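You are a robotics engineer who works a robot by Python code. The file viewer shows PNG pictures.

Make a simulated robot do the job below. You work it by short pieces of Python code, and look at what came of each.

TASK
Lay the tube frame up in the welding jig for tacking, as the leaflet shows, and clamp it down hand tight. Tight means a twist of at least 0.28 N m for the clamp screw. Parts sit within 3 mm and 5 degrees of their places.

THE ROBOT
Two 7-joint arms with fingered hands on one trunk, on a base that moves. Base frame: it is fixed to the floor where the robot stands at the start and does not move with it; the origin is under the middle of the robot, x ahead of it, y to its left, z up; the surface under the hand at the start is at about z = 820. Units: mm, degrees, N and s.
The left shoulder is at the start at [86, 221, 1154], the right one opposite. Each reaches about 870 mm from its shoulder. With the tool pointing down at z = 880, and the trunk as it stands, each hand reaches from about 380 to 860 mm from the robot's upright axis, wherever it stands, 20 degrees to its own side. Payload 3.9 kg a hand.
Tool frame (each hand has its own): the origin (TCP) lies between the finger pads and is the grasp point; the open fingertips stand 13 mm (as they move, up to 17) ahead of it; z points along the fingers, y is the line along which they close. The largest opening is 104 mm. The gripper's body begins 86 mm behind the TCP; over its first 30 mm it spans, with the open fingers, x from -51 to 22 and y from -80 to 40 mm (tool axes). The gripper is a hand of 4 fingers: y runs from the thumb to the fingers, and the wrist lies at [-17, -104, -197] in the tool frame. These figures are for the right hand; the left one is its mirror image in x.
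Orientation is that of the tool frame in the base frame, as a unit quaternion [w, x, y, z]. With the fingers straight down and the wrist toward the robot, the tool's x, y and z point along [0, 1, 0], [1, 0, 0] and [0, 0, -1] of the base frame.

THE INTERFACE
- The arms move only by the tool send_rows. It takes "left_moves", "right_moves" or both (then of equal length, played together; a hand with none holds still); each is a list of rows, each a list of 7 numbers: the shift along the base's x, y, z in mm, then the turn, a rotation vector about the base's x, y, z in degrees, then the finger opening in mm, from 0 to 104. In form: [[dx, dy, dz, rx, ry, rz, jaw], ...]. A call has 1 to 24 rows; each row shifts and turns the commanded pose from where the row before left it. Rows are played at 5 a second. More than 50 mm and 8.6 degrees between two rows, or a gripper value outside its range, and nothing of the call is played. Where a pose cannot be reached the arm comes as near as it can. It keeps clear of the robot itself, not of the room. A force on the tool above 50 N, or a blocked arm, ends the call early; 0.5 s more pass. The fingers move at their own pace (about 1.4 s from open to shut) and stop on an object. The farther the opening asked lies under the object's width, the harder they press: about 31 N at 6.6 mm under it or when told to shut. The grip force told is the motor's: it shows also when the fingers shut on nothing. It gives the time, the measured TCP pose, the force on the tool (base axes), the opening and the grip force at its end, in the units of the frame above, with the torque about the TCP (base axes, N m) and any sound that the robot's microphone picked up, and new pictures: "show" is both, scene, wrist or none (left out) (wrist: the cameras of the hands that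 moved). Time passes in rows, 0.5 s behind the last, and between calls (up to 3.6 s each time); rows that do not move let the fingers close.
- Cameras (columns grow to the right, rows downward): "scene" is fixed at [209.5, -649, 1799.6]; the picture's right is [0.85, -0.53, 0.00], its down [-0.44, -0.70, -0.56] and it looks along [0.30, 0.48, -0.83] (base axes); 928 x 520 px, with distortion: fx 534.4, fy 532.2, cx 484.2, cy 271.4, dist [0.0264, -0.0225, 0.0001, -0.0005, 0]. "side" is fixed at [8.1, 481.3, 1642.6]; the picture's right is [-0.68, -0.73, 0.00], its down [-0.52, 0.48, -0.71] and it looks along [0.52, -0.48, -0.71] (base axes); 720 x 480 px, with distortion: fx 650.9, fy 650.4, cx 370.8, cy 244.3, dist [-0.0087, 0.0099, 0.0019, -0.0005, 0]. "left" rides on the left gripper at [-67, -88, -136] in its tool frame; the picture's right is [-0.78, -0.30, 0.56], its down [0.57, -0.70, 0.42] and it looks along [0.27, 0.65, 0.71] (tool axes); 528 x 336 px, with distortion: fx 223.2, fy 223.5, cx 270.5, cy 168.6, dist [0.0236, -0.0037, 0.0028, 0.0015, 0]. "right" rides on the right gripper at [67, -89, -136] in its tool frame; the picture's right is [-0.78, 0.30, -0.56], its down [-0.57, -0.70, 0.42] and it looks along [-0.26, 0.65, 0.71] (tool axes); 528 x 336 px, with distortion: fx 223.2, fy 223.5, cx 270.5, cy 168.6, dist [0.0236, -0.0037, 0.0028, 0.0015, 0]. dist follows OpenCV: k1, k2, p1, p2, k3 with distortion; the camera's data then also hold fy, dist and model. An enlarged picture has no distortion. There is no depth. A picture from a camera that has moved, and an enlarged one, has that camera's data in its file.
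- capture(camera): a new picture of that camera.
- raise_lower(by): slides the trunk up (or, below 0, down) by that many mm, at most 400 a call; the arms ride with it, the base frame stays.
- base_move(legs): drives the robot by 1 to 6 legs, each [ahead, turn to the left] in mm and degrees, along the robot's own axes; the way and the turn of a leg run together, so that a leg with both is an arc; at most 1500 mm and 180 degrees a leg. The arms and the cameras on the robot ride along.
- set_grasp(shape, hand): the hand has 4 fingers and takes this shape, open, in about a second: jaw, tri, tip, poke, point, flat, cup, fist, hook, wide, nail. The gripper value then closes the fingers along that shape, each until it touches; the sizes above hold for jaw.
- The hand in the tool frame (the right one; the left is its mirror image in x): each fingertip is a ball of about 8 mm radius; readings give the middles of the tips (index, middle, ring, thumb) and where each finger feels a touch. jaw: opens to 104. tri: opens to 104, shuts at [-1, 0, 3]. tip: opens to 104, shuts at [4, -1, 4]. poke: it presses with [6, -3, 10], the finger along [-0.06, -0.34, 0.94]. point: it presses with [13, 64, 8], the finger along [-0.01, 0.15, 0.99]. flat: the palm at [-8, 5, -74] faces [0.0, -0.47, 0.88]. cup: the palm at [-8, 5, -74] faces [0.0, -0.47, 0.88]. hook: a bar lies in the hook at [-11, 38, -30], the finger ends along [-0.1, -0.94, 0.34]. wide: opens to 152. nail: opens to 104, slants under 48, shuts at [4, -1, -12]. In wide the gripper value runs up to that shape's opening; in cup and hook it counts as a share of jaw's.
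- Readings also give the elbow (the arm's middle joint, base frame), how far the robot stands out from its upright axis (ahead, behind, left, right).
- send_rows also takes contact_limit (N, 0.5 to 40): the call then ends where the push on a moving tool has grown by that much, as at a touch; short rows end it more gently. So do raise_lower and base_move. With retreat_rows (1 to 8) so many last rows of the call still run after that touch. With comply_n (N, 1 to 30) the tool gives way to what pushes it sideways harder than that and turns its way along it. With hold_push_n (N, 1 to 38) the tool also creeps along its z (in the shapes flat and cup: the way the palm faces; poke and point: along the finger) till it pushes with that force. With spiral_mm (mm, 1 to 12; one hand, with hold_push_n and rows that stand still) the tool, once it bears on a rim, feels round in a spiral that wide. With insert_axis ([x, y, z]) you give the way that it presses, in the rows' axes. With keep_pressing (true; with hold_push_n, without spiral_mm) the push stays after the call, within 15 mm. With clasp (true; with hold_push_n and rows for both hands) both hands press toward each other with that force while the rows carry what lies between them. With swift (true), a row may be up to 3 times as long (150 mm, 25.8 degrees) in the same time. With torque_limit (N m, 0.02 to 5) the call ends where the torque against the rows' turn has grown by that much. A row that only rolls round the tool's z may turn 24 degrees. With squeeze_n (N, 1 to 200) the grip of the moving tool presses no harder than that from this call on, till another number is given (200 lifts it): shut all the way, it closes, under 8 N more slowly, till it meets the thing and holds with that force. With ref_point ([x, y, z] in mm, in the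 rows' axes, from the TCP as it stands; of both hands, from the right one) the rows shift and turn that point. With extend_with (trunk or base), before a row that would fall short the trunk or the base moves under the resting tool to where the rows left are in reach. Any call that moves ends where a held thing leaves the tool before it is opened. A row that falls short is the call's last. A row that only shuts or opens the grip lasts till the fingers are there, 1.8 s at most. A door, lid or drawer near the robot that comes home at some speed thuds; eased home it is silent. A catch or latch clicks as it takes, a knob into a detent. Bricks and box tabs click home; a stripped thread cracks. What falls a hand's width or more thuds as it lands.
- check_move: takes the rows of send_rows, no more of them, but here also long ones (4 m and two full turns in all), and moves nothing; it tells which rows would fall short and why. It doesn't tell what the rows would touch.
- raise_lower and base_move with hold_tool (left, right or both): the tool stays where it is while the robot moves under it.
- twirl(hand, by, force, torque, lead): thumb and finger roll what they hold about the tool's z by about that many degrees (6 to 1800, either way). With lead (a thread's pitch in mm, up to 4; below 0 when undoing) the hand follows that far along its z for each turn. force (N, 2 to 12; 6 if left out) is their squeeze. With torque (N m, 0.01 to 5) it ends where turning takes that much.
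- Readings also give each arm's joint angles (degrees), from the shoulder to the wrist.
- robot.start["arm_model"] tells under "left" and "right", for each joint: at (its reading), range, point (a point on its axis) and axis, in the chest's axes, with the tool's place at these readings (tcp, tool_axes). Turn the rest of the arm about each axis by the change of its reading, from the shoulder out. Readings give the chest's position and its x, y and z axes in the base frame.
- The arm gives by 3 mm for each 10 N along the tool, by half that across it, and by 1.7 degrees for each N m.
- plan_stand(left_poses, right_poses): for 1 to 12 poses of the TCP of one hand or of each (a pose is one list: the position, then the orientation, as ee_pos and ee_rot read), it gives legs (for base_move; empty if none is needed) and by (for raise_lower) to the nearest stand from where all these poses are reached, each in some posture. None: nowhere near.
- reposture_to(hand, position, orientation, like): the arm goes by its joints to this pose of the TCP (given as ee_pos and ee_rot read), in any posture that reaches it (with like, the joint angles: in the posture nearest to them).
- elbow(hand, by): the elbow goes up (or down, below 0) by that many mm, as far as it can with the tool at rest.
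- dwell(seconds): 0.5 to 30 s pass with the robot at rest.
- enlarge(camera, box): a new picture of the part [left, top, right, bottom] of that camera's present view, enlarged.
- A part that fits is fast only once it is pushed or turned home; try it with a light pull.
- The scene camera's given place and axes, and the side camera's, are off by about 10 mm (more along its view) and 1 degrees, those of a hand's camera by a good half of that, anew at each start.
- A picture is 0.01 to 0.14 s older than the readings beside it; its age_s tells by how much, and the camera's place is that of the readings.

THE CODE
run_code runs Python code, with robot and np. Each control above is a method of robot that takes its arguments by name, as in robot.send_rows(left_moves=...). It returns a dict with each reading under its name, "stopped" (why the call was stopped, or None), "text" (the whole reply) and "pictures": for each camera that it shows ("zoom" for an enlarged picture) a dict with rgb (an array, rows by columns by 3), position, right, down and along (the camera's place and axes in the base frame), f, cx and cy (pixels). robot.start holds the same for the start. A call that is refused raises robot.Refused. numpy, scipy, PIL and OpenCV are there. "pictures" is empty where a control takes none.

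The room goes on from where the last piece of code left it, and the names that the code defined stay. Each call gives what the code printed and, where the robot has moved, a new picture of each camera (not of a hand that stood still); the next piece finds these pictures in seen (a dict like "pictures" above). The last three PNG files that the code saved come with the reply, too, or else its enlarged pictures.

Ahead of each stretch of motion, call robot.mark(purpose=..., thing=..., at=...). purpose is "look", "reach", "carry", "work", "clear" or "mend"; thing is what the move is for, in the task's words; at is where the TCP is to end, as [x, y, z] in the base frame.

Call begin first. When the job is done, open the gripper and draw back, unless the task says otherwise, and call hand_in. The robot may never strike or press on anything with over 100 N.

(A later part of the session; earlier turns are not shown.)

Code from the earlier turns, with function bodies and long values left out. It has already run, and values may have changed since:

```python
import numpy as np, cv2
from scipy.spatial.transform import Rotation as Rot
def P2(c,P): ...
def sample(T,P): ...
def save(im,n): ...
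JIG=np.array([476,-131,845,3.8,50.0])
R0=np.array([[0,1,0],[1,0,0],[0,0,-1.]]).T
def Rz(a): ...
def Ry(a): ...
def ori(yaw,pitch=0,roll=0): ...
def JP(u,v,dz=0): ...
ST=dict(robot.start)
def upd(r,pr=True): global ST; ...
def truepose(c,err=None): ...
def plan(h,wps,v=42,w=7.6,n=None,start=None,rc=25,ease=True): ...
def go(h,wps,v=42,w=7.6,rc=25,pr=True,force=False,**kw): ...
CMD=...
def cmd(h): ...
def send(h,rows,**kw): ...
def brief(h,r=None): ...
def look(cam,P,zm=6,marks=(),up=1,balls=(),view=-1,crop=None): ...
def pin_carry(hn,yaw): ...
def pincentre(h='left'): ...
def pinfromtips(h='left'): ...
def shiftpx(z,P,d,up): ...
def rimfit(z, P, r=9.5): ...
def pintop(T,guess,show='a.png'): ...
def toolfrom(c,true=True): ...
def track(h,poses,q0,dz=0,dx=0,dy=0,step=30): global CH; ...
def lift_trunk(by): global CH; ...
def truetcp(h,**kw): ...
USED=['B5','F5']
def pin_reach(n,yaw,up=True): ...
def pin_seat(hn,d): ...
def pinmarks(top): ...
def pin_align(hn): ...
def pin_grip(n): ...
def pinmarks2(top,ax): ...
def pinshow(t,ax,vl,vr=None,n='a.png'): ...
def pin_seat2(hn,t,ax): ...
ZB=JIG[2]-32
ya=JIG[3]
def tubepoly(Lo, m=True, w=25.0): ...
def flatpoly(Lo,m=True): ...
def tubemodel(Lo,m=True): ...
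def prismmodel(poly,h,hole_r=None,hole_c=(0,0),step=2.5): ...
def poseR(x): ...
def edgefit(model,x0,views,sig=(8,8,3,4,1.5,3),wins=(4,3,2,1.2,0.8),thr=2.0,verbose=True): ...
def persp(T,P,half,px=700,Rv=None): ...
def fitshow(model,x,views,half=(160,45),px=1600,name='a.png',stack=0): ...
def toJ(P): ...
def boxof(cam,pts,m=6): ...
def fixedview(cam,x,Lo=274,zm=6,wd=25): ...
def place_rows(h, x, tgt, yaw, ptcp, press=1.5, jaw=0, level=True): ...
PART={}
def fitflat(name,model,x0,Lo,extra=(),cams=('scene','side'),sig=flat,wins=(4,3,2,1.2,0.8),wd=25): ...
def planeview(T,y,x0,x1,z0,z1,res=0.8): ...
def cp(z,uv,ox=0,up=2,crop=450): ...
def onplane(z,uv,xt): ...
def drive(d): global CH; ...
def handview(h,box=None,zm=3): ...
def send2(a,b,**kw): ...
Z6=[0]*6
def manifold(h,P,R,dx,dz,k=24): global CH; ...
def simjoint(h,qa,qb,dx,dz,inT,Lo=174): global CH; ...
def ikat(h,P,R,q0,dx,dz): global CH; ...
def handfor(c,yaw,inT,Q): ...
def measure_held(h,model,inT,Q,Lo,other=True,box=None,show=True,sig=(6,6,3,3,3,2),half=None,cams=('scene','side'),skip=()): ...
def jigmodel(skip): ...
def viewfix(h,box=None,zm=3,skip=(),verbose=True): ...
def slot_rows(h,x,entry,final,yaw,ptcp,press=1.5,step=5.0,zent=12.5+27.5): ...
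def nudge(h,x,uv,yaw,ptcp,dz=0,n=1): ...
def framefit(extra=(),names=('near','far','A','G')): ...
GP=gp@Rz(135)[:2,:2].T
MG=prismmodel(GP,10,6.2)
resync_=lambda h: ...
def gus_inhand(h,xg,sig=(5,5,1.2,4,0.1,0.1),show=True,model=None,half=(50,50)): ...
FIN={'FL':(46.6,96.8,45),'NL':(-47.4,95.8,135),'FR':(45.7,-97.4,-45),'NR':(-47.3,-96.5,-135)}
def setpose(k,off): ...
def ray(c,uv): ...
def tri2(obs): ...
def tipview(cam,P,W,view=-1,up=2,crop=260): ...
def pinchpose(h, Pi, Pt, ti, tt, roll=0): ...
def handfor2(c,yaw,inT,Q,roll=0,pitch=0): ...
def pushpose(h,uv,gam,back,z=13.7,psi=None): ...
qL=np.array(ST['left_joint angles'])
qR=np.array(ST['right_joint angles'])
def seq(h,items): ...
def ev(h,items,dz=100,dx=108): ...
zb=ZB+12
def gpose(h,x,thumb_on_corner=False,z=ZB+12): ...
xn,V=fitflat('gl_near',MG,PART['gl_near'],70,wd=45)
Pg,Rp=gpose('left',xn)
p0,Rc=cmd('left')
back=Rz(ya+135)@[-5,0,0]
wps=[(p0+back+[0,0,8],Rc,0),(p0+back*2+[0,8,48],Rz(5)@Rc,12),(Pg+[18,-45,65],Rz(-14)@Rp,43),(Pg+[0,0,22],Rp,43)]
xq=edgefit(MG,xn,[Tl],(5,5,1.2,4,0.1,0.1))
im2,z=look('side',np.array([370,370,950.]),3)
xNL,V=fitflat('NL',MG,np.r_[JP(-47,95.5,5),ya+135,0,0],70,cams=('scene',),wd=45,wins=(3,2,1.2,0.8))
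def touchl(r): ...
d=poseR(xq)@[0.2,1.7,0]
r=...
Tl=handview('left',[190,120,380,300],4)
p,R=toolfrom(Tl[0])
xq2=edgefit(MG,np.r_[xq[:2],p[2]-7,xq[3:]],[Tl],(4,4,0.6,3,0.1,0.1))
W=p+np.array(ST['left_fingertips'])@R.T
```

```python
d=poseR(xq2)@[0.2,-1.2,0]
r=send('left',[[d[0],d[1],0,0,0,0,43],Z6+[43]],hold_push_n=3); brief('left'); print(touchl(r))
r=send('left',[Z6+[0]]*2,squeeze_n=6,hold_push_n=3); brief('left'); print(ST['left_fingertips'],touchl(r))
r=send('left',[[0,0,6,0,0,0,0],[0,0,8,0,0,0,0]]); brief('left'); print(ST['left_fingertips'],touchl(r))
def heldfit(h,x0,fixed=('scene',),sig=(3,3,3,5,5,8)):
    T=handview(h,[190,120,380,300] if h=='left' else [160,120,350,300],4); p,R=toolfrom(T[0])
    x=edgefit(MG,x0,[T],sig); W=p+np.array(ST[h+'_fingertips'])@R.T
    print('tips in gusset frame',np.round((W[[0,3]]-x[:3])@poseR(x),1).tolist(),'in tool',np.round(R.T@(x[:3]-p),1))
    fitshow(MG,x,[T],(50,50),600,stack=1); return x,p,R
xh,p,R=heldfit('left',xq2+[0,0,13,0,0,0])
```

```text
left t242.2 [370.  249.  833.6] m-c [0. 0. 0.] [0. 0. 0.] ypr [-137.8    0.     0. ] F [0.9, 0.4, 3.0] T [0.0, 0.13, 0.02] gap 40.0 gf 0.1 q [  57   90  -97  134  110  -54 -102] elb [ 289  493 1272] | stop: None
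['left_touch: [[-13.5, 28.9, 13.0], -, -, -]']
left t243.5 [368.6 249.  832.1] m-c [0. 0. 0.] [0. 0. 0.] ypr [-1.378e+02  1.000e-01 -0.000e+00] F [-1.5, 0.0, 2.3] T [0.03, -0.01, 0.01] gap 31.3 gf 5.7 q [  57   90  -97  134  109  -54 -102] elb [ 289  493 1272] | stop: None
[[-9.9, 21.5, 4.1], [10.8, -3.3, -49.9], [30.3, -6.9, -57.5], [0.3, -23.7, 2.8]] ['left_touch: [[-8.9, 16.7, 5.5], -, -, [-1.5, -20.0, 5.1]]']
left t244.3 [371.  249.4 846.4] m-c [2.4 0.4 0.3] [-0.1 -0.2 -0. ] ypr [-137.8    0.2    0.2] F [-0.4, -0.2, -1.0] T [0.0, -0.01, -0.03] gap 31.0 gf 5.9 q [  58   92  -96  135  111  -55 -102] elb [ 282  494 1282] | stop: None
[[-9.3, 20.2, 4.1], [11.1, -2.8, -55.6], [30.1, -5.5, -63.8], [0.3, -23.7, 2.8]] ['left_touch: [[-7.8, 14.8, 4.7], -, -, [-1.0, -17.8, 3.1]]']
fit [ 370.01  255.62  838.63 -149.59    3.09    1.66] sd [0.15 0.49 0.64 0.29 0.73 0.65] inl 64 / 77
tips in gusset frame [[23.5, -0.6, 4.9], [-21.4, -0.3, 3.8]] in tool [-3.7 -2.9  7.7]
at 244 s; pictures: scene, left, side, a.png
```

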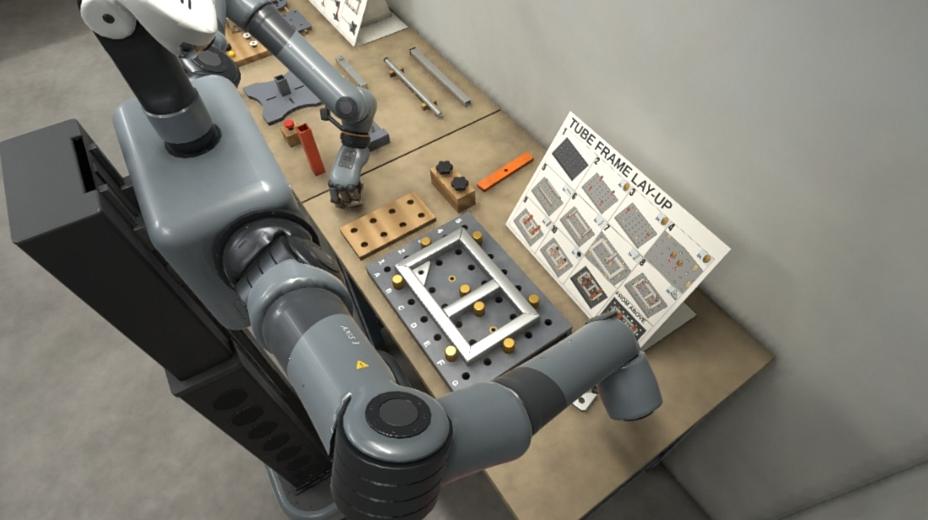

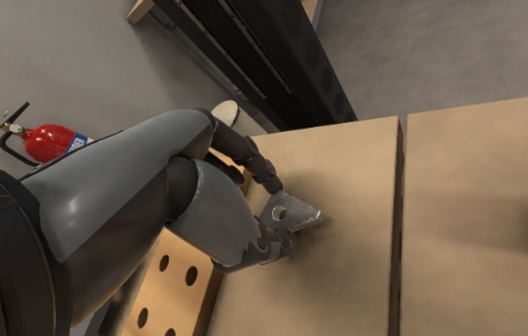

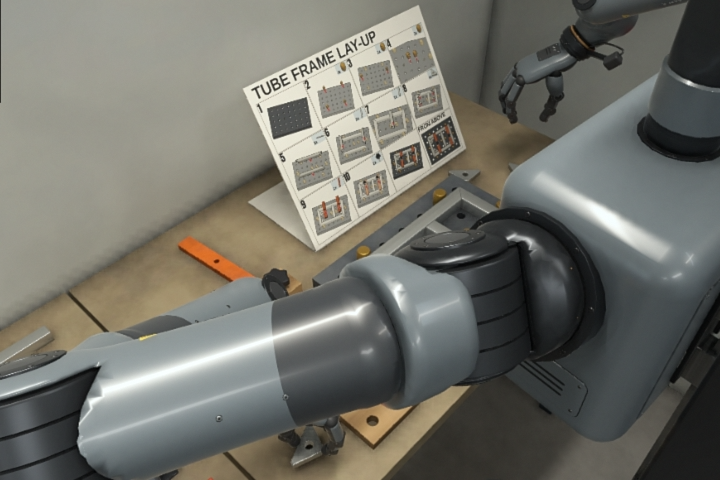

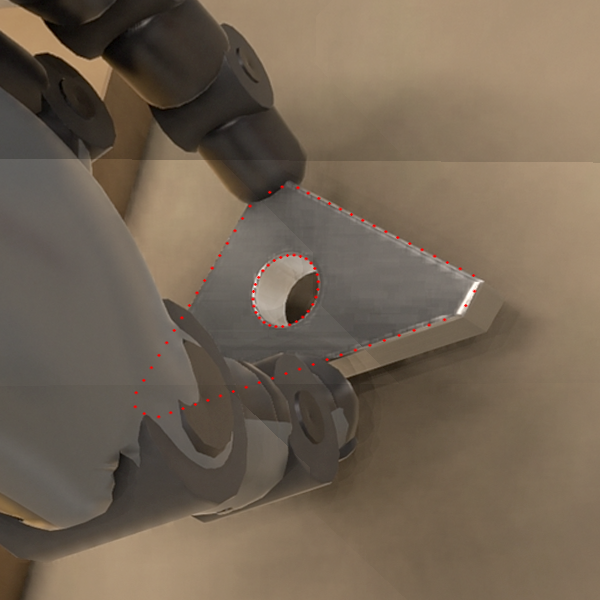

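```python
def gshot(h):
    z=robot.enlarge(camera=h,box=[250,176,338,232] if h=='left' else [200,176,288,232])['pictures']['zoom']; return z['rgb'].astype(np.float32).mean(2)
Vd=fixedview('side',xh,70,wd=40)
T=handview('left',[190,120,380,300],4); p,R=toolfrom(T[0]); x1=edgefit(MG,xh,[T],(1,1,1,2,2,2),wins=(1.5,1,0.8)); xs_=edgefit(MG,xh,[Vd],(3,3,1,3,4,4),wins=(3,2,1.2,0.8))
g0=gshot('left')
r=upd(robot.dwell(seconds=2.0)); brief('left'); print(ST['left_fingertips'],touchl(r),ST['left_mean force'])
g1=gshot('left')
fl=cv2.calcOpticalFlowFarneback(np.uint8(np.clip(g0*2,0,255)),np.uint8(np.clip(g1*2,0,255)),None,0.5,3,41,5,7,1.5,0)
for nm,(u,v) in {'hole':(240,215),'tip':(430,240),'chamfer':(240,90)}.items(): print(nm,np.round(fl[v-10:v+10,u-10:u+10].mean((0,1)),2))
save(np.uint8(np.clip(np.hstack([g0*2,128+(g1-g0)*4]),0,255)),'a.png')
```

```text
fit [ 369.93  255.55  838.54 -149.54    2.09    1.04] sd [0.12 0.37 0.49 0.26 0.64 0.61] inl 67 / 77
fit [ 3.7003e+02  2.5452e+02  8.3843e+02 -1.5042e+02 -2.7300e+00  3.6000e-01] sd [0.45 0.29 0.93 0.22 0.6  0.53] inl 77 / 87
left t246.3 [371.  249.5 846. ] m-c [ 2.4  0.5 -0.1] [-0.2 -0.1 -0. ] ypr [-1.378e+02  0.000e+00  1.000e-01] F [0.2, -0.7, -0.1] T [0.01, 0.01, -0.02] gap 31.0 gf 6.0 q [  58   92  -96  135  111  -55 -102] elb [ 282  494 1282] | stop: None
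[[-9.3, 20.2, 4.1], [10.4, -2.4, -56.9], [30.1, -4.6, -63.5], [0.3, -23.7, 2.8]] ['left_touch: [[-6.5, 15.7, 4.3], -, -, [-0.6, -17.2, 3.1]]'] [-0.14, 0.06, -0.59]
hole [0.09 0.2 ]
tip [0.07 0.04]
chamfer [-0.28 -0.16]
at 246 s; pictures: scene, side, a.png
```

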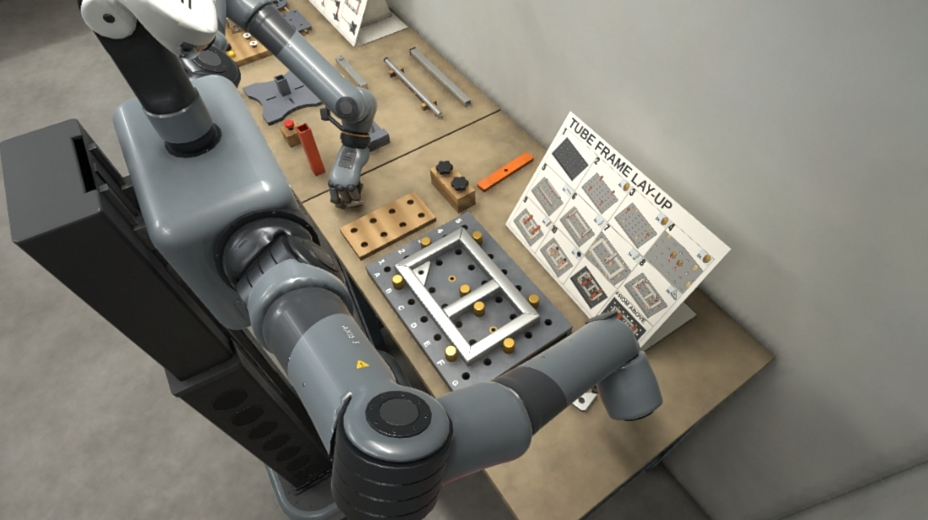

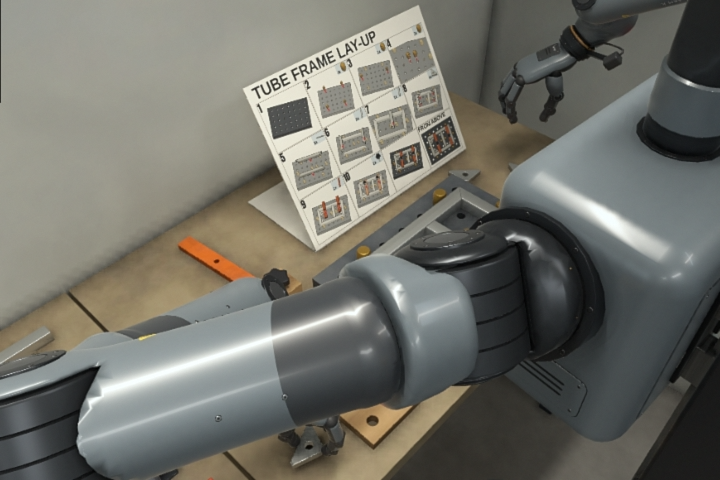

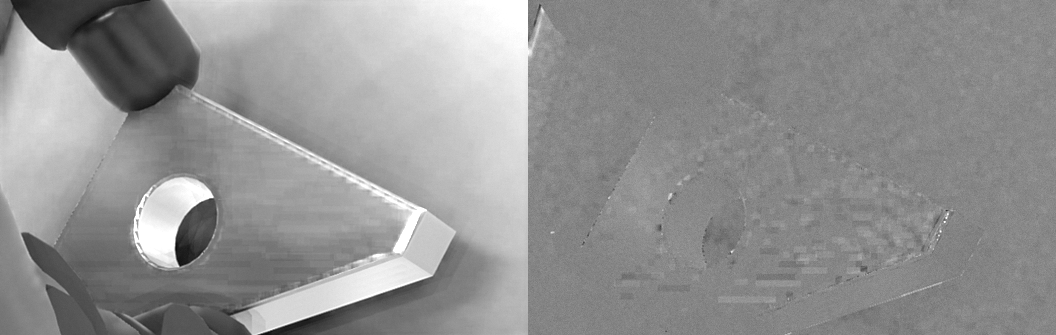

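```python
zl=robot.enlarge(camera='left',box=[190,120,400,300])['pictures']['zoom']; zl['cam']='left'; zl['view']=T[0]['view']
im=np.uint8(255*(cv2.resize(zl['rgb'],None,fx=2.5,fy=2.5,interpolation=cv2.INTER_CUBIC)/255.)**0.5)
p,R=toolfrom(T[0]); Rc,pc=truepose(zl)
def prj(c,P,up):
    Rc,pc=truepose(c); q=(np.atleast_2d(P)-pc)@Rc; return (np.c_[q[:,0]/q[:,2]*c['f']+c['cx'],q[:,1]/q[:,2]*c['f']+c['cy']]+0.5)*up-0.5
for xx,ys,col in ((-19.5,range(10,60,10),(255,0,0)),(-10.5,range(-60,-10,10),(0,255,0))):
    for y in ys:
        for z in range(-50,11,10):
            u=prj(zl,p+R@[xx,y,z],2.5)[0]; cv2.circle(im,(int(u[0]),int(u[1])),2,col,-1); cv2.putText(im,'%d,%d'%(y,z),(int(u[0])+3,int(u[1])),0,0.33,col,1,cv2.LINE_AA)
save(im,'a.png'); print(im.shape)
im2,z=look('side',p,6,up=2,crop=330); save(im2,'b.png')
```

```text
(838, 1320, 3)
at 246 s; pictures: a.png, b.png
```

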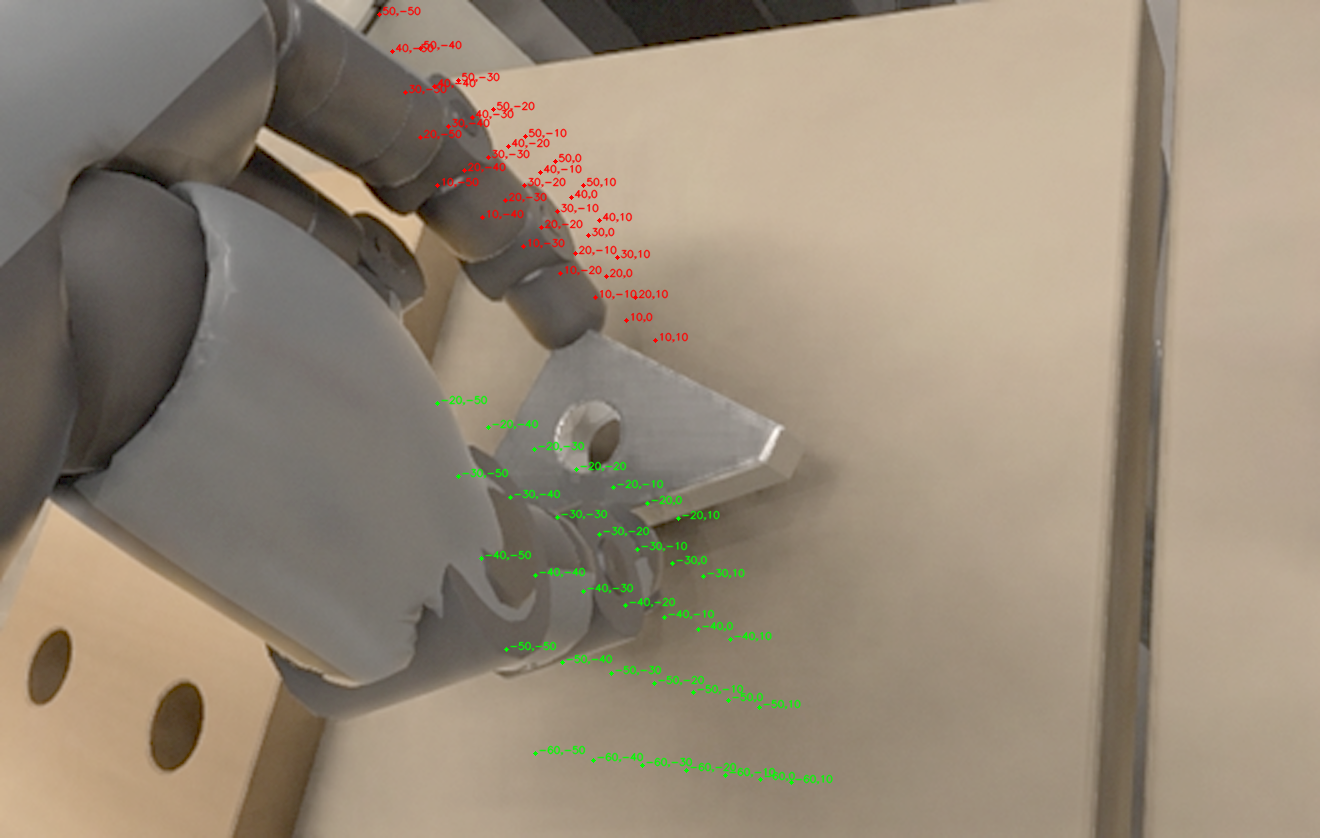

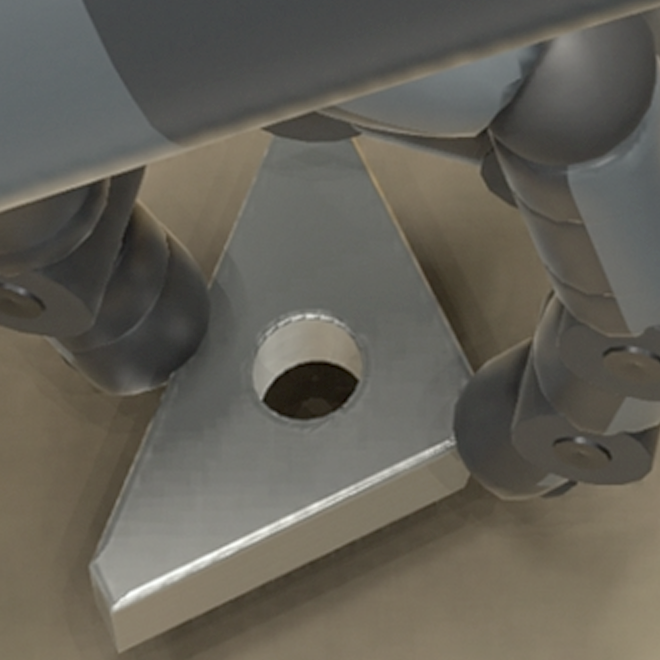

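```python
cxy=np.int32(((P2(z,p)+0.5)*2-0.5)[0])
for nm,a,b in (('DIP',(582,453),(548,215)),('PIP',(632,368),(468,112)),('IP',(15,300),(615,560))):
    X,e=tri2([(z,(np.array(a)-330+cxy+0.5)/2-0.5),(zl,(np.array(b)+0.5)/2.5-0.5)]); print(nm,np.round(R.T@(X-p),1),e)
```

```text
DIP [-17.5  30.4 -10.5] [0.24, 0.24]
PIP [-20.3  36.9 -34.4] [0.59, 0.59]
IP [ -8.7 -32.1 -16.1] [0.66, 0.66]
at 246 s; pictures: none, as the robot has not moved
```

```python
from scipy.optimize import differential_evolution
def fingerpts(h,op=3.0):
    s=-1 if h=='left' else 1; P=[]
    def sph(c,r):
        for a in np.radians(np.arange(0,360,30)):
            for b in np.radians([-45,0,45]): P.append(np.array(c)+r*np.array([np.cos(a)*np.cos(b),np.sin(a)*np.cos(b),np.sin(b)]))
    def cyl(c,r,w):
        for a in np.radians(np.arange(0,360,20)):
            for t in(-w,-w/2,0,w/2,w): P.append(np.array(c)+[t,r*np.cos(a),r*np.sin(a)])
    bi=np.array([s*9.2,22.3+op,4.1]); di=np.array([s*9.3,30.4+op*.8,-10.5]); bt=np.array([0,-25.5-op,2.9]); it=np.array([0,-32.1-op*.8,-16.1])
    for k in(0,.33,.66): sph(bi+(di-bi)*k,7.8); sph(bt+(it-bt)*k,8.6)
    cyl(di,8,8.5); cyl(it,10,9)
    return np.array(P)
def clear(h,u,v,gam,H,inT,Q,FP,det=False):
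    R=Rz(gam)@Q.T; c=np.array([u,v,5+H]); P=c-R@inT+FP@R.T
    e=np.vstack([np.linspace(a,b,8) for a,b in zip(GP,np.roll(GP,-1,0))]); G=np.c_[e@Rz(gam)[:2,:2].T+[u,v],np.full(len(e),H)]
    out=[]
    for A in (P,G):
        dz=A[:,2]-25; f=lambda d,dz: np.where((d>0)&(dz>0),np.hypot(d,dz),np.maximum(d,dz))
        out+=[f(A[:,0]+63.3,dz).min(),f(61.9-A[:,0],dz).min(),f(A[:,1]+112.8,dz).min(),f(-37.8-A[:,1],dz).min(),f(np.hypot(A[:,0],A[:,1]+50)-11.5,dz-1).min()]
    return np.round(out,1) if det else min(out)
inG=np.array([-3.7,-2.9,7.6]); QG=(R.T@poseR(np.r_[xh[:4],0,0])); FP=fingerpts('left')
for H in (0,3,6,9,12):
    f=differential_evolution(lambda a:-clear('left',*a,H,inG,QG,FP),[(-45,0),(-100,-65),(-180,-125)],seed=1,maxiter=40,tol=1e-3,polish=False)
    print(H,np.round(f.x,1),round(-f.fun,1),clear('left',*f.x,H,inG,QG,FP,True))
```

```text
0 [ -16.4  -83.8 -158.4] 2.4 [ 2.6 36.8  2.4 19.   2.4 27.8 54.7  2.4 12.1  2.4]
3 [ -16.3  -83.9 -158.1] 2.4 [ 3.  37.2  2.4 19.3  2.4 28.  54.5  2.4 12.2  2.4]
6 [ -16.   -84.  -157.7] 2.4 [ 3.8 37.4  2.4 19.9  2.4 28.3 54.1  2.4 12.4  2.4]
9 [ -15.7  -84.1 -156.5] 2.8 [ 5.6 38.   2.8 20.4  2.8 28.7 53.4  2.8 12.6  2.8]
12 [ -14.6  -84.7 -153.6] 3.3 [ 8.6 38.5  3.3 20.7  3.3 30.  51.3  3.3 13.4  3.3]
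at 246 s; pictures: none, as the robot has not moved
```

```python
SD=(-16.4,-83.8,-158.4)
Ph,Rh=handfor(JP(SD[0],SD[1],5),ya+SD[2],inG,QG); p0,Rc=cmd('left')
robot.mark(purpose='carry',thing='gusset for the near-right corner',at=[float(v) for v in Ph])
wps=[(p0+[8,-25,62],Rc,0),(Ph+[-5,25,46],Rh,0),(Ph+[0,0,30],Rh,0)]
r=go('left',wps,v=38); print(ST['left_fingertips'],touchl(r))
x,p,R=measure_held('left',MG,inG,QG,70,other=True,half=(60,45),sig=(4,4,2,4,3,4),skip=['B2'])
W=p+np.array(ST['left_fingertips'])@R.T; print('tips in gusset frame',np.round((W[[0,3]]-x[:3])@poseR(x),1))
```

```text
left t249.8 [ 461.8 -215.9  895.6] m-c [ 1.5 -1.3  0.2] [0.  0.1 0.1] ypr [-1.421e+02  1.000e-01 -2.000e-01] F [1.2, -0.3, -0.4] T [-0.01, -0.02, 0.0] gap 31.0 gf 6.3 q [ 78   9 -82  83 110 -61 -64] elb [ 473  162 1187] | stop: None
[[-9.3, 20.2, 4.1], [10.4, -2.4, -56.9], [30.1, -4.6, -63.5], [0.3, -23.7, 2.8]] ['left_touch: [[-7.0, 14.2, 3.9], -, -, [-1.2, -17.8, 3.5]]']
view left 8 holes; corr [ 0.6 -0.2 -1.3]
view right 3 holes; corr [-0.2 -0.8 -1.6]
fit [ 4.6209e+02 -2.1008e+02  8.8900e+02 -1.5531e+02  6.3000e-01 -1.0000e+00] sd [0.04 0.06 0.08 0.12 0.35 0.22] inl 123 / 159
in jig [-14.61 -84.13  36.15] yaw-ya -159.69 true-cmd [ 1.6 -1.   0.2] in tool [-4.2 -3.6  6.7]
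tips in gusset frame [[ 24.3   0.4   2.9]
 [-20.7  -0.2   3.7]]
at 250 s; pictures: scene, left, side
```

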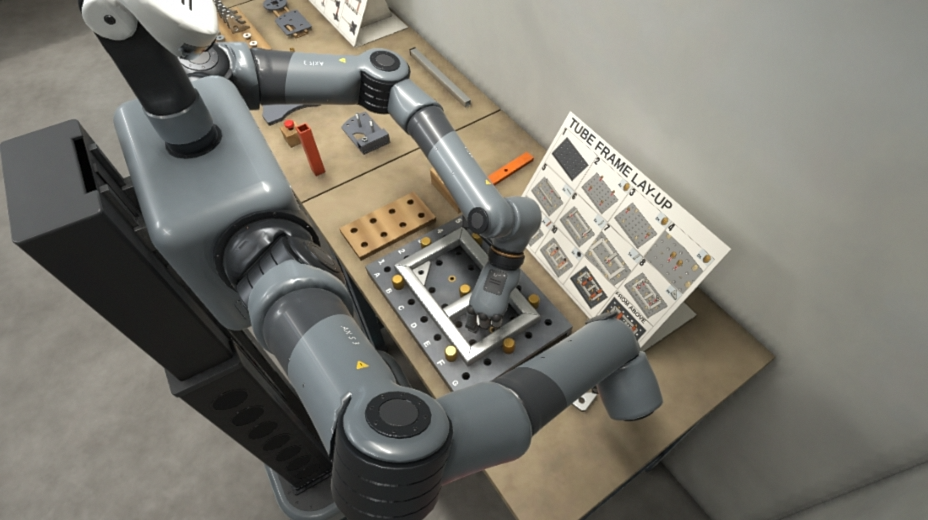

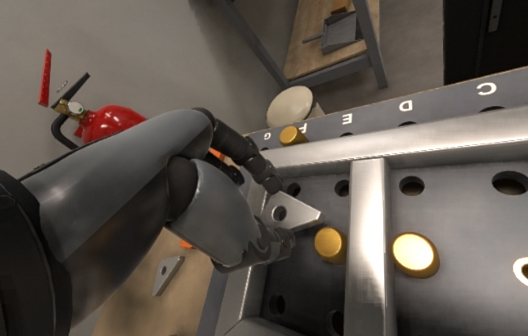

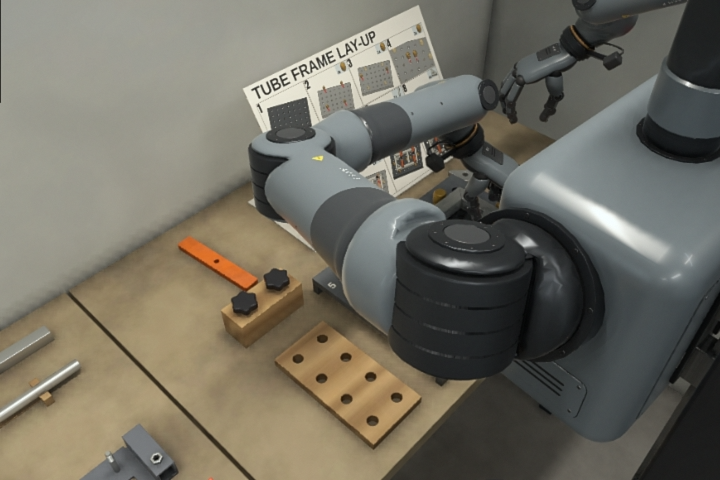

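```python
def lower_to(h,x,p,sd,dz):
    n=nudge(h,x,sd[:2],ya+sd[2],p)[0]
    return [[n[0],n[1],-4,0,0,n[5],0],[0,0,-(dz-10)/2,0,0,0,0],[0,0,-(dz-10)/2,0,0,0,0],[0,0,-4,0,0,0,0],[0,0,-3,0,0,0,0]]
r=send('left',lower_to('left',x,p,SD,31.2),contact_limit=2.5); brief('left'); print(touchl(r))
Tl,ob=viewfix('left',box=[150,20,528,336],zm=4,skip=USED+['B2']); p,R=toolfrom(Tl[0]); print('TCP',np.round(toJ(p),1))
x0=np.r_[p+R@[-4.2,-3.6,6.9],ya+SD[2],0,0]
xs=edgefit(MG,x0,[Tl],(3,3,0.6,4,1,1)); print(np.round(toJ(xs),1),xs[3]-ya)
fitshow(MG,xs,[Tl],(60,60),700,stack=1)
```

```text
left t252.0 [ 460.4 -214.6  864.2] m-c [0. 0. 0.] [0. 0. 0.] ypr [-1.412e+02  1.000e-01 -2.000e-01] F [0.2, 0.0, 0.3] T [-0.03, -0.02, -0.02] gap 31.1 gf 5.9 q [ 75   7 -84  81 108 -59 -65] elb [ 468  162 1173] | stop: stopped in row 5 (left hand): the force on the tool changed by as much as was asked; the commanded pose now lies on the row's line, as far along as the tool got
['left_touch: [[-7.0, 15.6, 4.1], -, -, [-1.6, -17.6, 2.7]]']
view left 4 holes; corr [-0.   0.4  0.2]
TCP [-16.3 -88.3  11.9]
fit [ 4.6047e+02 -2.0970e+02  8.5700e+02 -1.5373e+02  1.4800e+00  5.1000e-01] sd [0.13 0.31 0.42 0.24 0.51 0.47] inl 67 / 71
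[-16.2 -83.6   4.2] -158.10929919145127
at 252 s; pictures: scene, left, side, a.png
```

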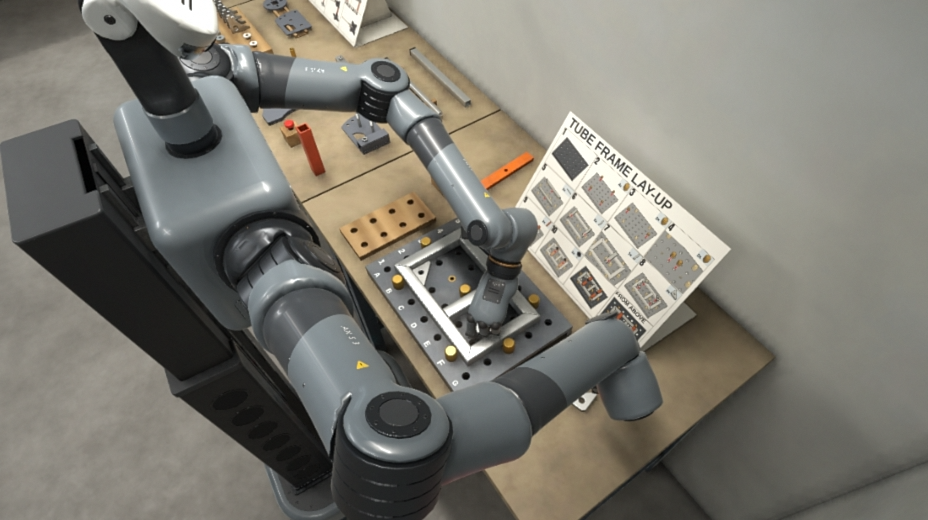

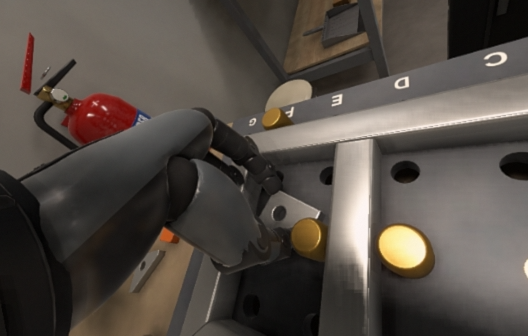

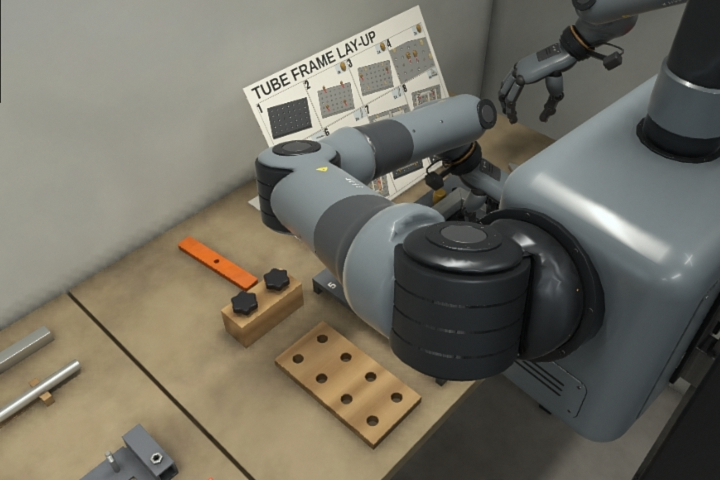

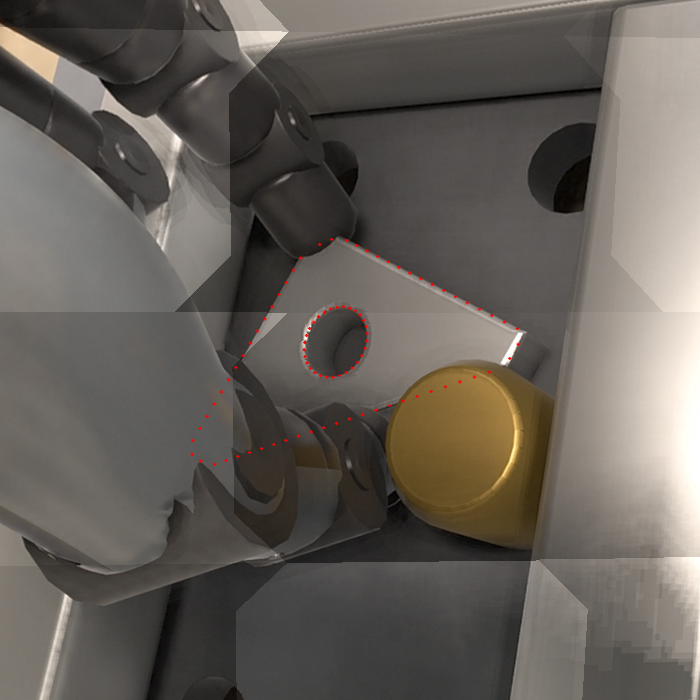

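```python
def idxpose(h,uv,psi_rel,z=14.3):
    s=-1 if h=='left' else 1; R=ori(ya+psi_rel); return JP(uv[0],uv[1],z)-R@[s*7.8,3.5,0],R
off=p-CMD['left'][0]; print(off)
Pa,Ra=idxpose('left',(9.5,-74),-165); Pb,_=idxpose('left',(-26,-77.5),-165); Pc,_=idxpose('left',(-32.8,-82),-165)
Pa,Pb,Pc=Pa-off,Pb-off,Pc-off
robot.mark(purpose='work',thing='gusset: slide it into the near-right corner',at=[float(v) for v in Pc])
p0,Rc=cmd('left')
r=send('left',[[0,0,0.8,0,0,0,37]]); brief('left'); print(touchl(r))
p0,Rc=cmd('left')
r=go('left',[(p0+[0,0,15],Rc,37),(Pa+[0,0,15],Ra,0),(Pa,Ra,0)],v=20,rc=7,contact_limit=4); print(touchl(r))
Tl,ob=viewfix('left',box=[150,20,528,336],zm=4,skip=USED+['B2']); p,R=toolfrom(Tl[0]); W=p+np.array(ST['left_fingertips'])@R.T; print([np.round(toJ(w),1) for w in W[[0,3]]], p-CMD['left'][0])
xs2=edgefit(MG,np.r_[xs[:2],JIG[2]+5,xs[3],0,0],[Tl,fixedview('scene',xs,70)],(3,3,0.1,4,.1,.1),wins=(3,2,1.2,.8)); print(np.round(toJ(xs2),1),xs2[3]-ya)
fitshow(MG,xs2,[Tl],(60,60),700,stack=1)
```

```text
[0.27748937 0.20542794 0.5657632 ]
left t253.3 [ 460.2 -213.7  866.9] m-c [-0.2  0.9  1.9] [0. 0. 0.] ypr [-1.412e+02  1.000e-01 -2.000e-01] F [0.0, -0.6, 0.0] T [0.0, 0.01, -0.03] gap 36.8 gf 0.1 q [ 75   7 -84  81 108 -59 -65] elb [ 468  162 1173] | stop: None
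[]
left t255.9 [ 490.1 -203.9  866.3] m-c [-0.9  0.6 -0.3] [0.2 0.  0.3] ypr [-160.4    0.    -0.2] F [0.6, 0.1, 0.9] T [0.0, -0.02, 0.0] gap 0.0 gf 3.2 q [ 76  -1 -79  63 112 -77 -89] elb [ 455  125 1166] | stop: None
[]
view left 9 holes; corr [ 0.8 -1.4 -0. ]
[array([  8.4, -74.5,   8.7]), array([ 22.1, -77.9,  10.2])] [-0.66659332  0.23732492  0.18059153]
fit [ 4.6095e+02 -2.0920e+02  8.5784e+02 -1.5330e+02  1.0000e-02 -2.0000e-02] sd [0.04 0.05 0.05 0.15 0.1  0.09] inl 111 / 127
[-15.7 -83.2   5. ] -157.67916645209118
at 256 s; pictures: scene, left, side, a.png
```

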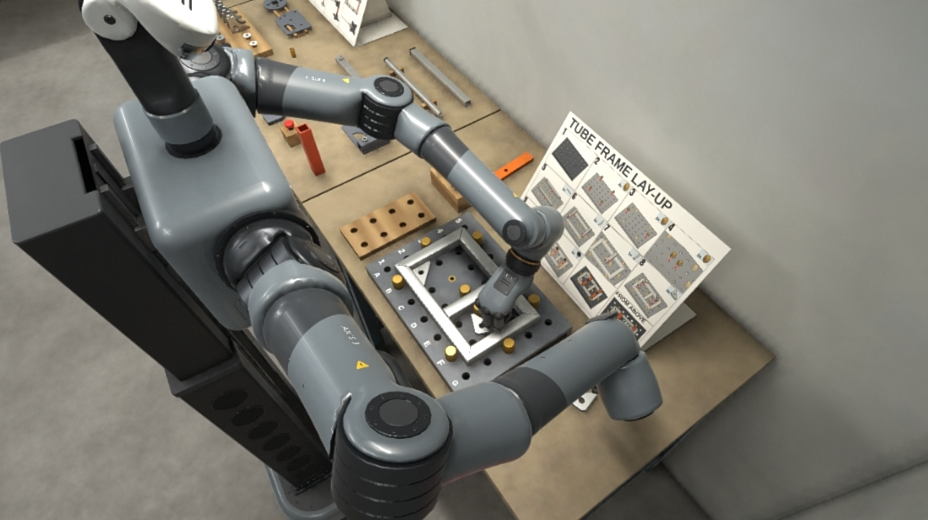

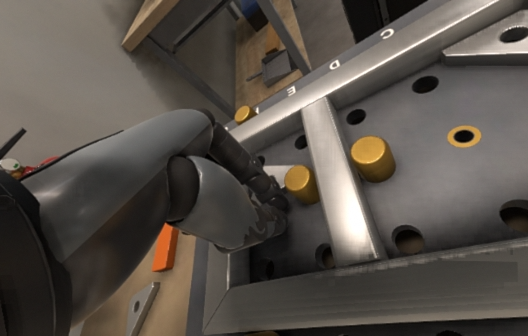

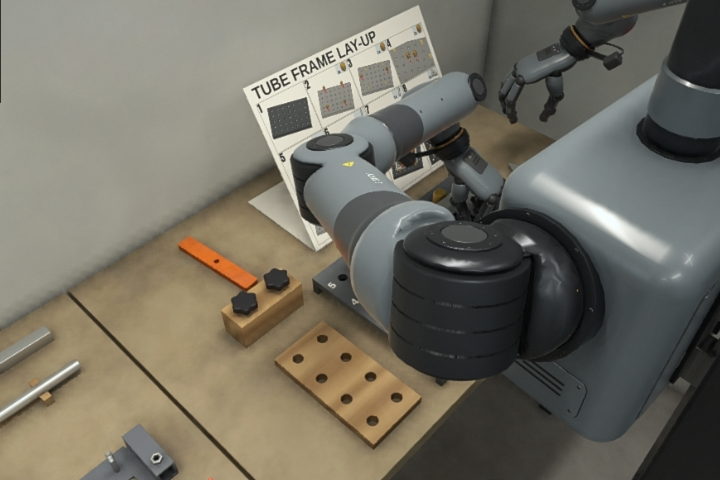

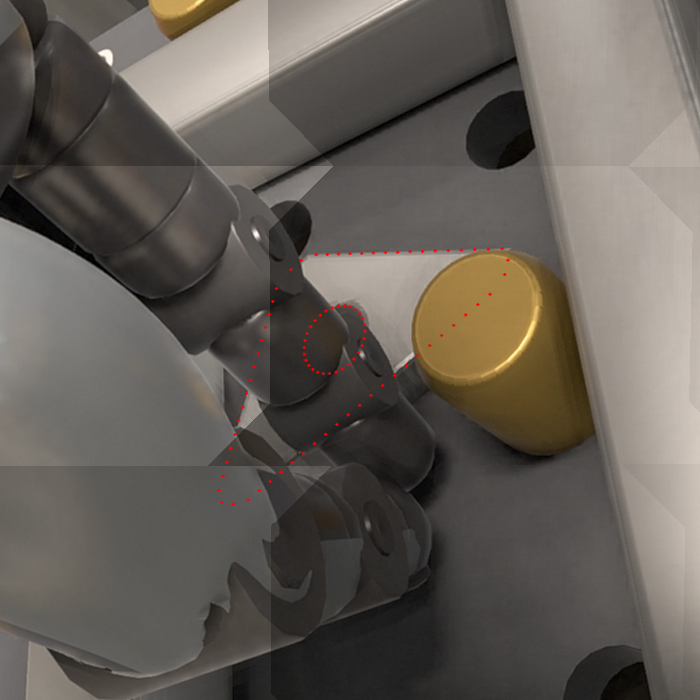

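```python
A=toJ(W[0]); pts=[np.array(A),np.array([0,-75,10.0]),np.array([-9,-75.7,10.0]),np.array([-18,-76.5,10.0]),np.array([-25,-77.5,10.0]),np.array([-29.5,-79.3,10.0]),np.array([-32.6,-81.8,10.0])]
rows=[[*(JP(*b)-JP(*a)),0,0,0,0] for a,b in zip(pts,pts[1:])]
r=send('left',rows,contact_limit=3.5); brief('left'); print(touchl(r))
Tl,ob=viewfix('left',box=[150,20,528,336],zm=4,skip=USED+['B2','F2']); p,R=toolfrom(Tl[0]); W=p+np.array(ST['left_fingertips'])@R.T; print([np.round(toJ(w),1) for w in W[[0,3]]], p-CMD['left'][0])
x0=np.r_[JP(-47,-96,5),ya-135,0,0]; Vs=fixedview('scene',x0,70)
xs2=edgefit(MG,x0,[Tl,Vs],(4,4,0.1,6,.1,.1),wins=(3,2,1.2,.8)); print(np.round(toJ(xs2),1),xs2[3]-ya)
fitshow(MG,xs2,[Tl,Vs],(60,60),700,stack=1)
```

```text
left t258.1 [ 450.3 -213.8  870.6] m-c [-0.4  1.2  2.8] [ 0.3 -0.   0.3] ypr [-1.604e+02  1.000e-01 -2.000e-01] F [-0.2, 0.6, 1.5] T [-0.02, 0.01, 0.03] gap 0.0 gf 6.0 q [ 76   0 -81  72 112 -73 -83] elb [ 455  127 1167] | stop: None
[]
view left 8 holes; corr [ 0.3  0.1 -0.1]
[array([-28.9, -81.1,  14.4]), array([-18.2, -86. ,  15.3])] [0.59117927 0.2815705  1.90416403]
fit [ 4.3163e+02 -2.2269e+02  8.5778e+02 -1.3041e+02 -1.0000e-02  2.0000e-02] sd [0.05 0.05 0.05 0.15 0.1  0.09] inl 94 / 123
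[-45.9 -94.4   4.9] -134.7877410961741
at 258 s; pictures: scene, left, side, a.png
```

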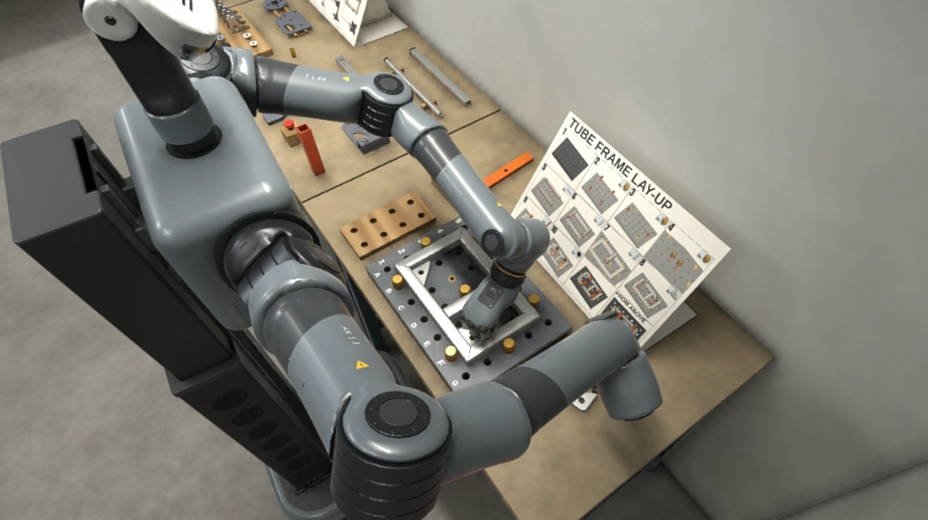

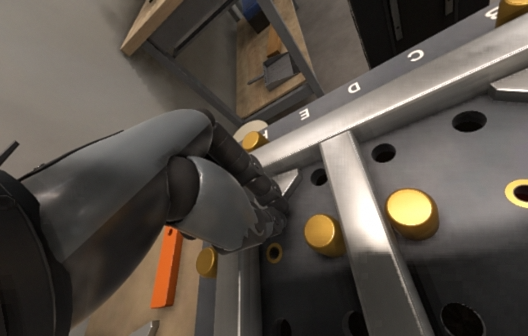

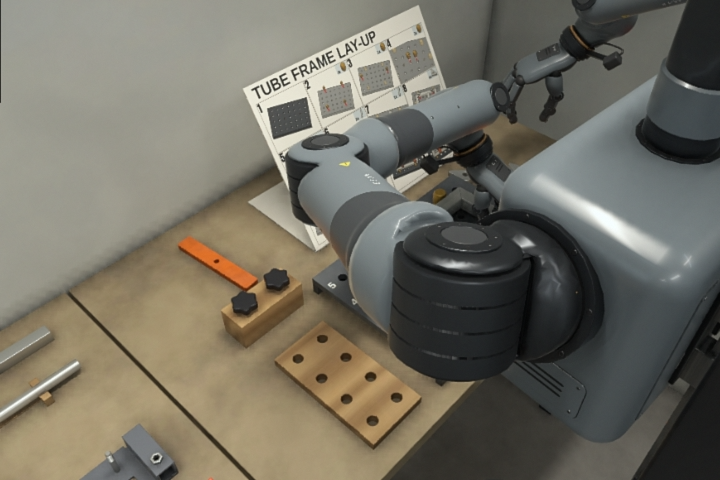

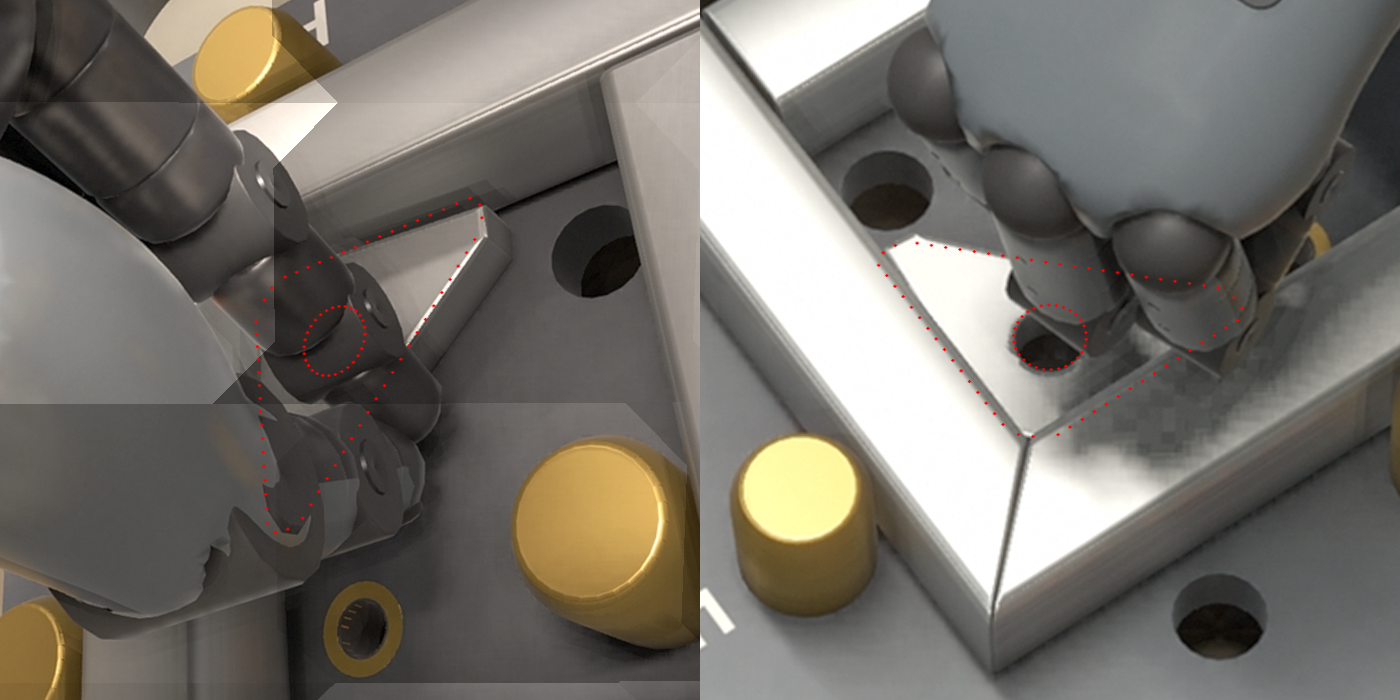

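```python
r=upd(robot.dwell(seconds=0.5)); brief('left'); print(ST['left_mean force'],touchl(r),ST['left_fingertips'])
Tl,ob=viewfix('left',box=[150,20,528,336],zm=4,skip=USED+['B2','F2']); p,R=toolfrom(Tl[0]); W=p+np.array(ST['left_fingertips'])@R.T; print([np.round(toJ(w),1) for w in W[[0,3]]], p-CMD['left'][0])
Vs=fixedview('scene',x0,70)
def jview(T,u0,u1,v0,v1,dz,res=8,gam=0.7,grid=10):
    us=np.arange(u1,u0,-1/res); vs=np.arange(v1,v0,-1/res); U,V=np.meshgrid(us,vs,indexing='ij')
    c,s=np.cos(np.radians(ya)),np.sin(np.radians(ya))
    Q=np.stack([JIG[0]+U*c-V*s,JIG[1]+U*s+V*c,np.full(U.shape,JIG[2]+dz)],-1)
    im=np.uint8(255*(np.clip(sample(T,Q),0,255)/255.)**gam).copy()
    for u in range(int(np.ceil(u0/grid))*grid,int(u1),grid):
        y=int((u1-u)*res); im[y,::6]=(0,255,255); cv2.putText(im,str(u),(2,y-2),0,0.4,(255,255,0),1)
    for v in range(int(np.ceil(v0/grid))*grid,int(v1),grid):
        x_=min(int((v1-v)*res),im.shape[1]-1); im[::6,x_]=(0,255,255); cv2.putText(im,str(v),(x_+2,12),0,0.4,(255,255,0),1)
    return im
def jpoly(im,pts,u1,v1,res=8,col=(255,0,0)):
    q=np.c_[(v1-pts[:,1])*res,(u1-pts[:,0])*res]; cv2.polylines(im,[np.int32(q*16)],True,col,1,cv2.LINE_AA,4); return im
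def gpoly(k): f=FIN[k]; return GP@Rz(f[2])[:2,:2].T+f[:2]
ims=[jpoly(jview(T_,-75,-5,-125,-55,10),gpoly('NR'),-5,-55) for T_ in (Tl,Vs)]
save(np.hstack(ims),'a.png')
```

```text
left t258.7 [ 450.1 -214.1  870.6] m-c [-0.6  0.9  2.8] [0.2 0.  0.3] ypr [-160.4    0.    -0.2] F [0.2, 1.1, 1.0] T [0.04, 0.0, 0.02] gap 0.0 gf 5.6 q [ 76   0 -81  72 112 -73 -83] elb [ 455  127 1167] | stop: None
[1.08, 0.66, 0.68] [] [[-7.4, 1.3, 2.5], [11.2, -2.4, -57.3], [30.1, -4.9, -65.4], [0.2, -7.8, 1.6]]
view left 8 holes; corr [ 0.3 -0.  -0.1]
[array([-29.1, -81.3,  14.4]), array([-18.3, -86.2,  15.3])] [0.45186    0.12451501 1.87479268]
at 259 s; pictures: scene, side, a.png
```

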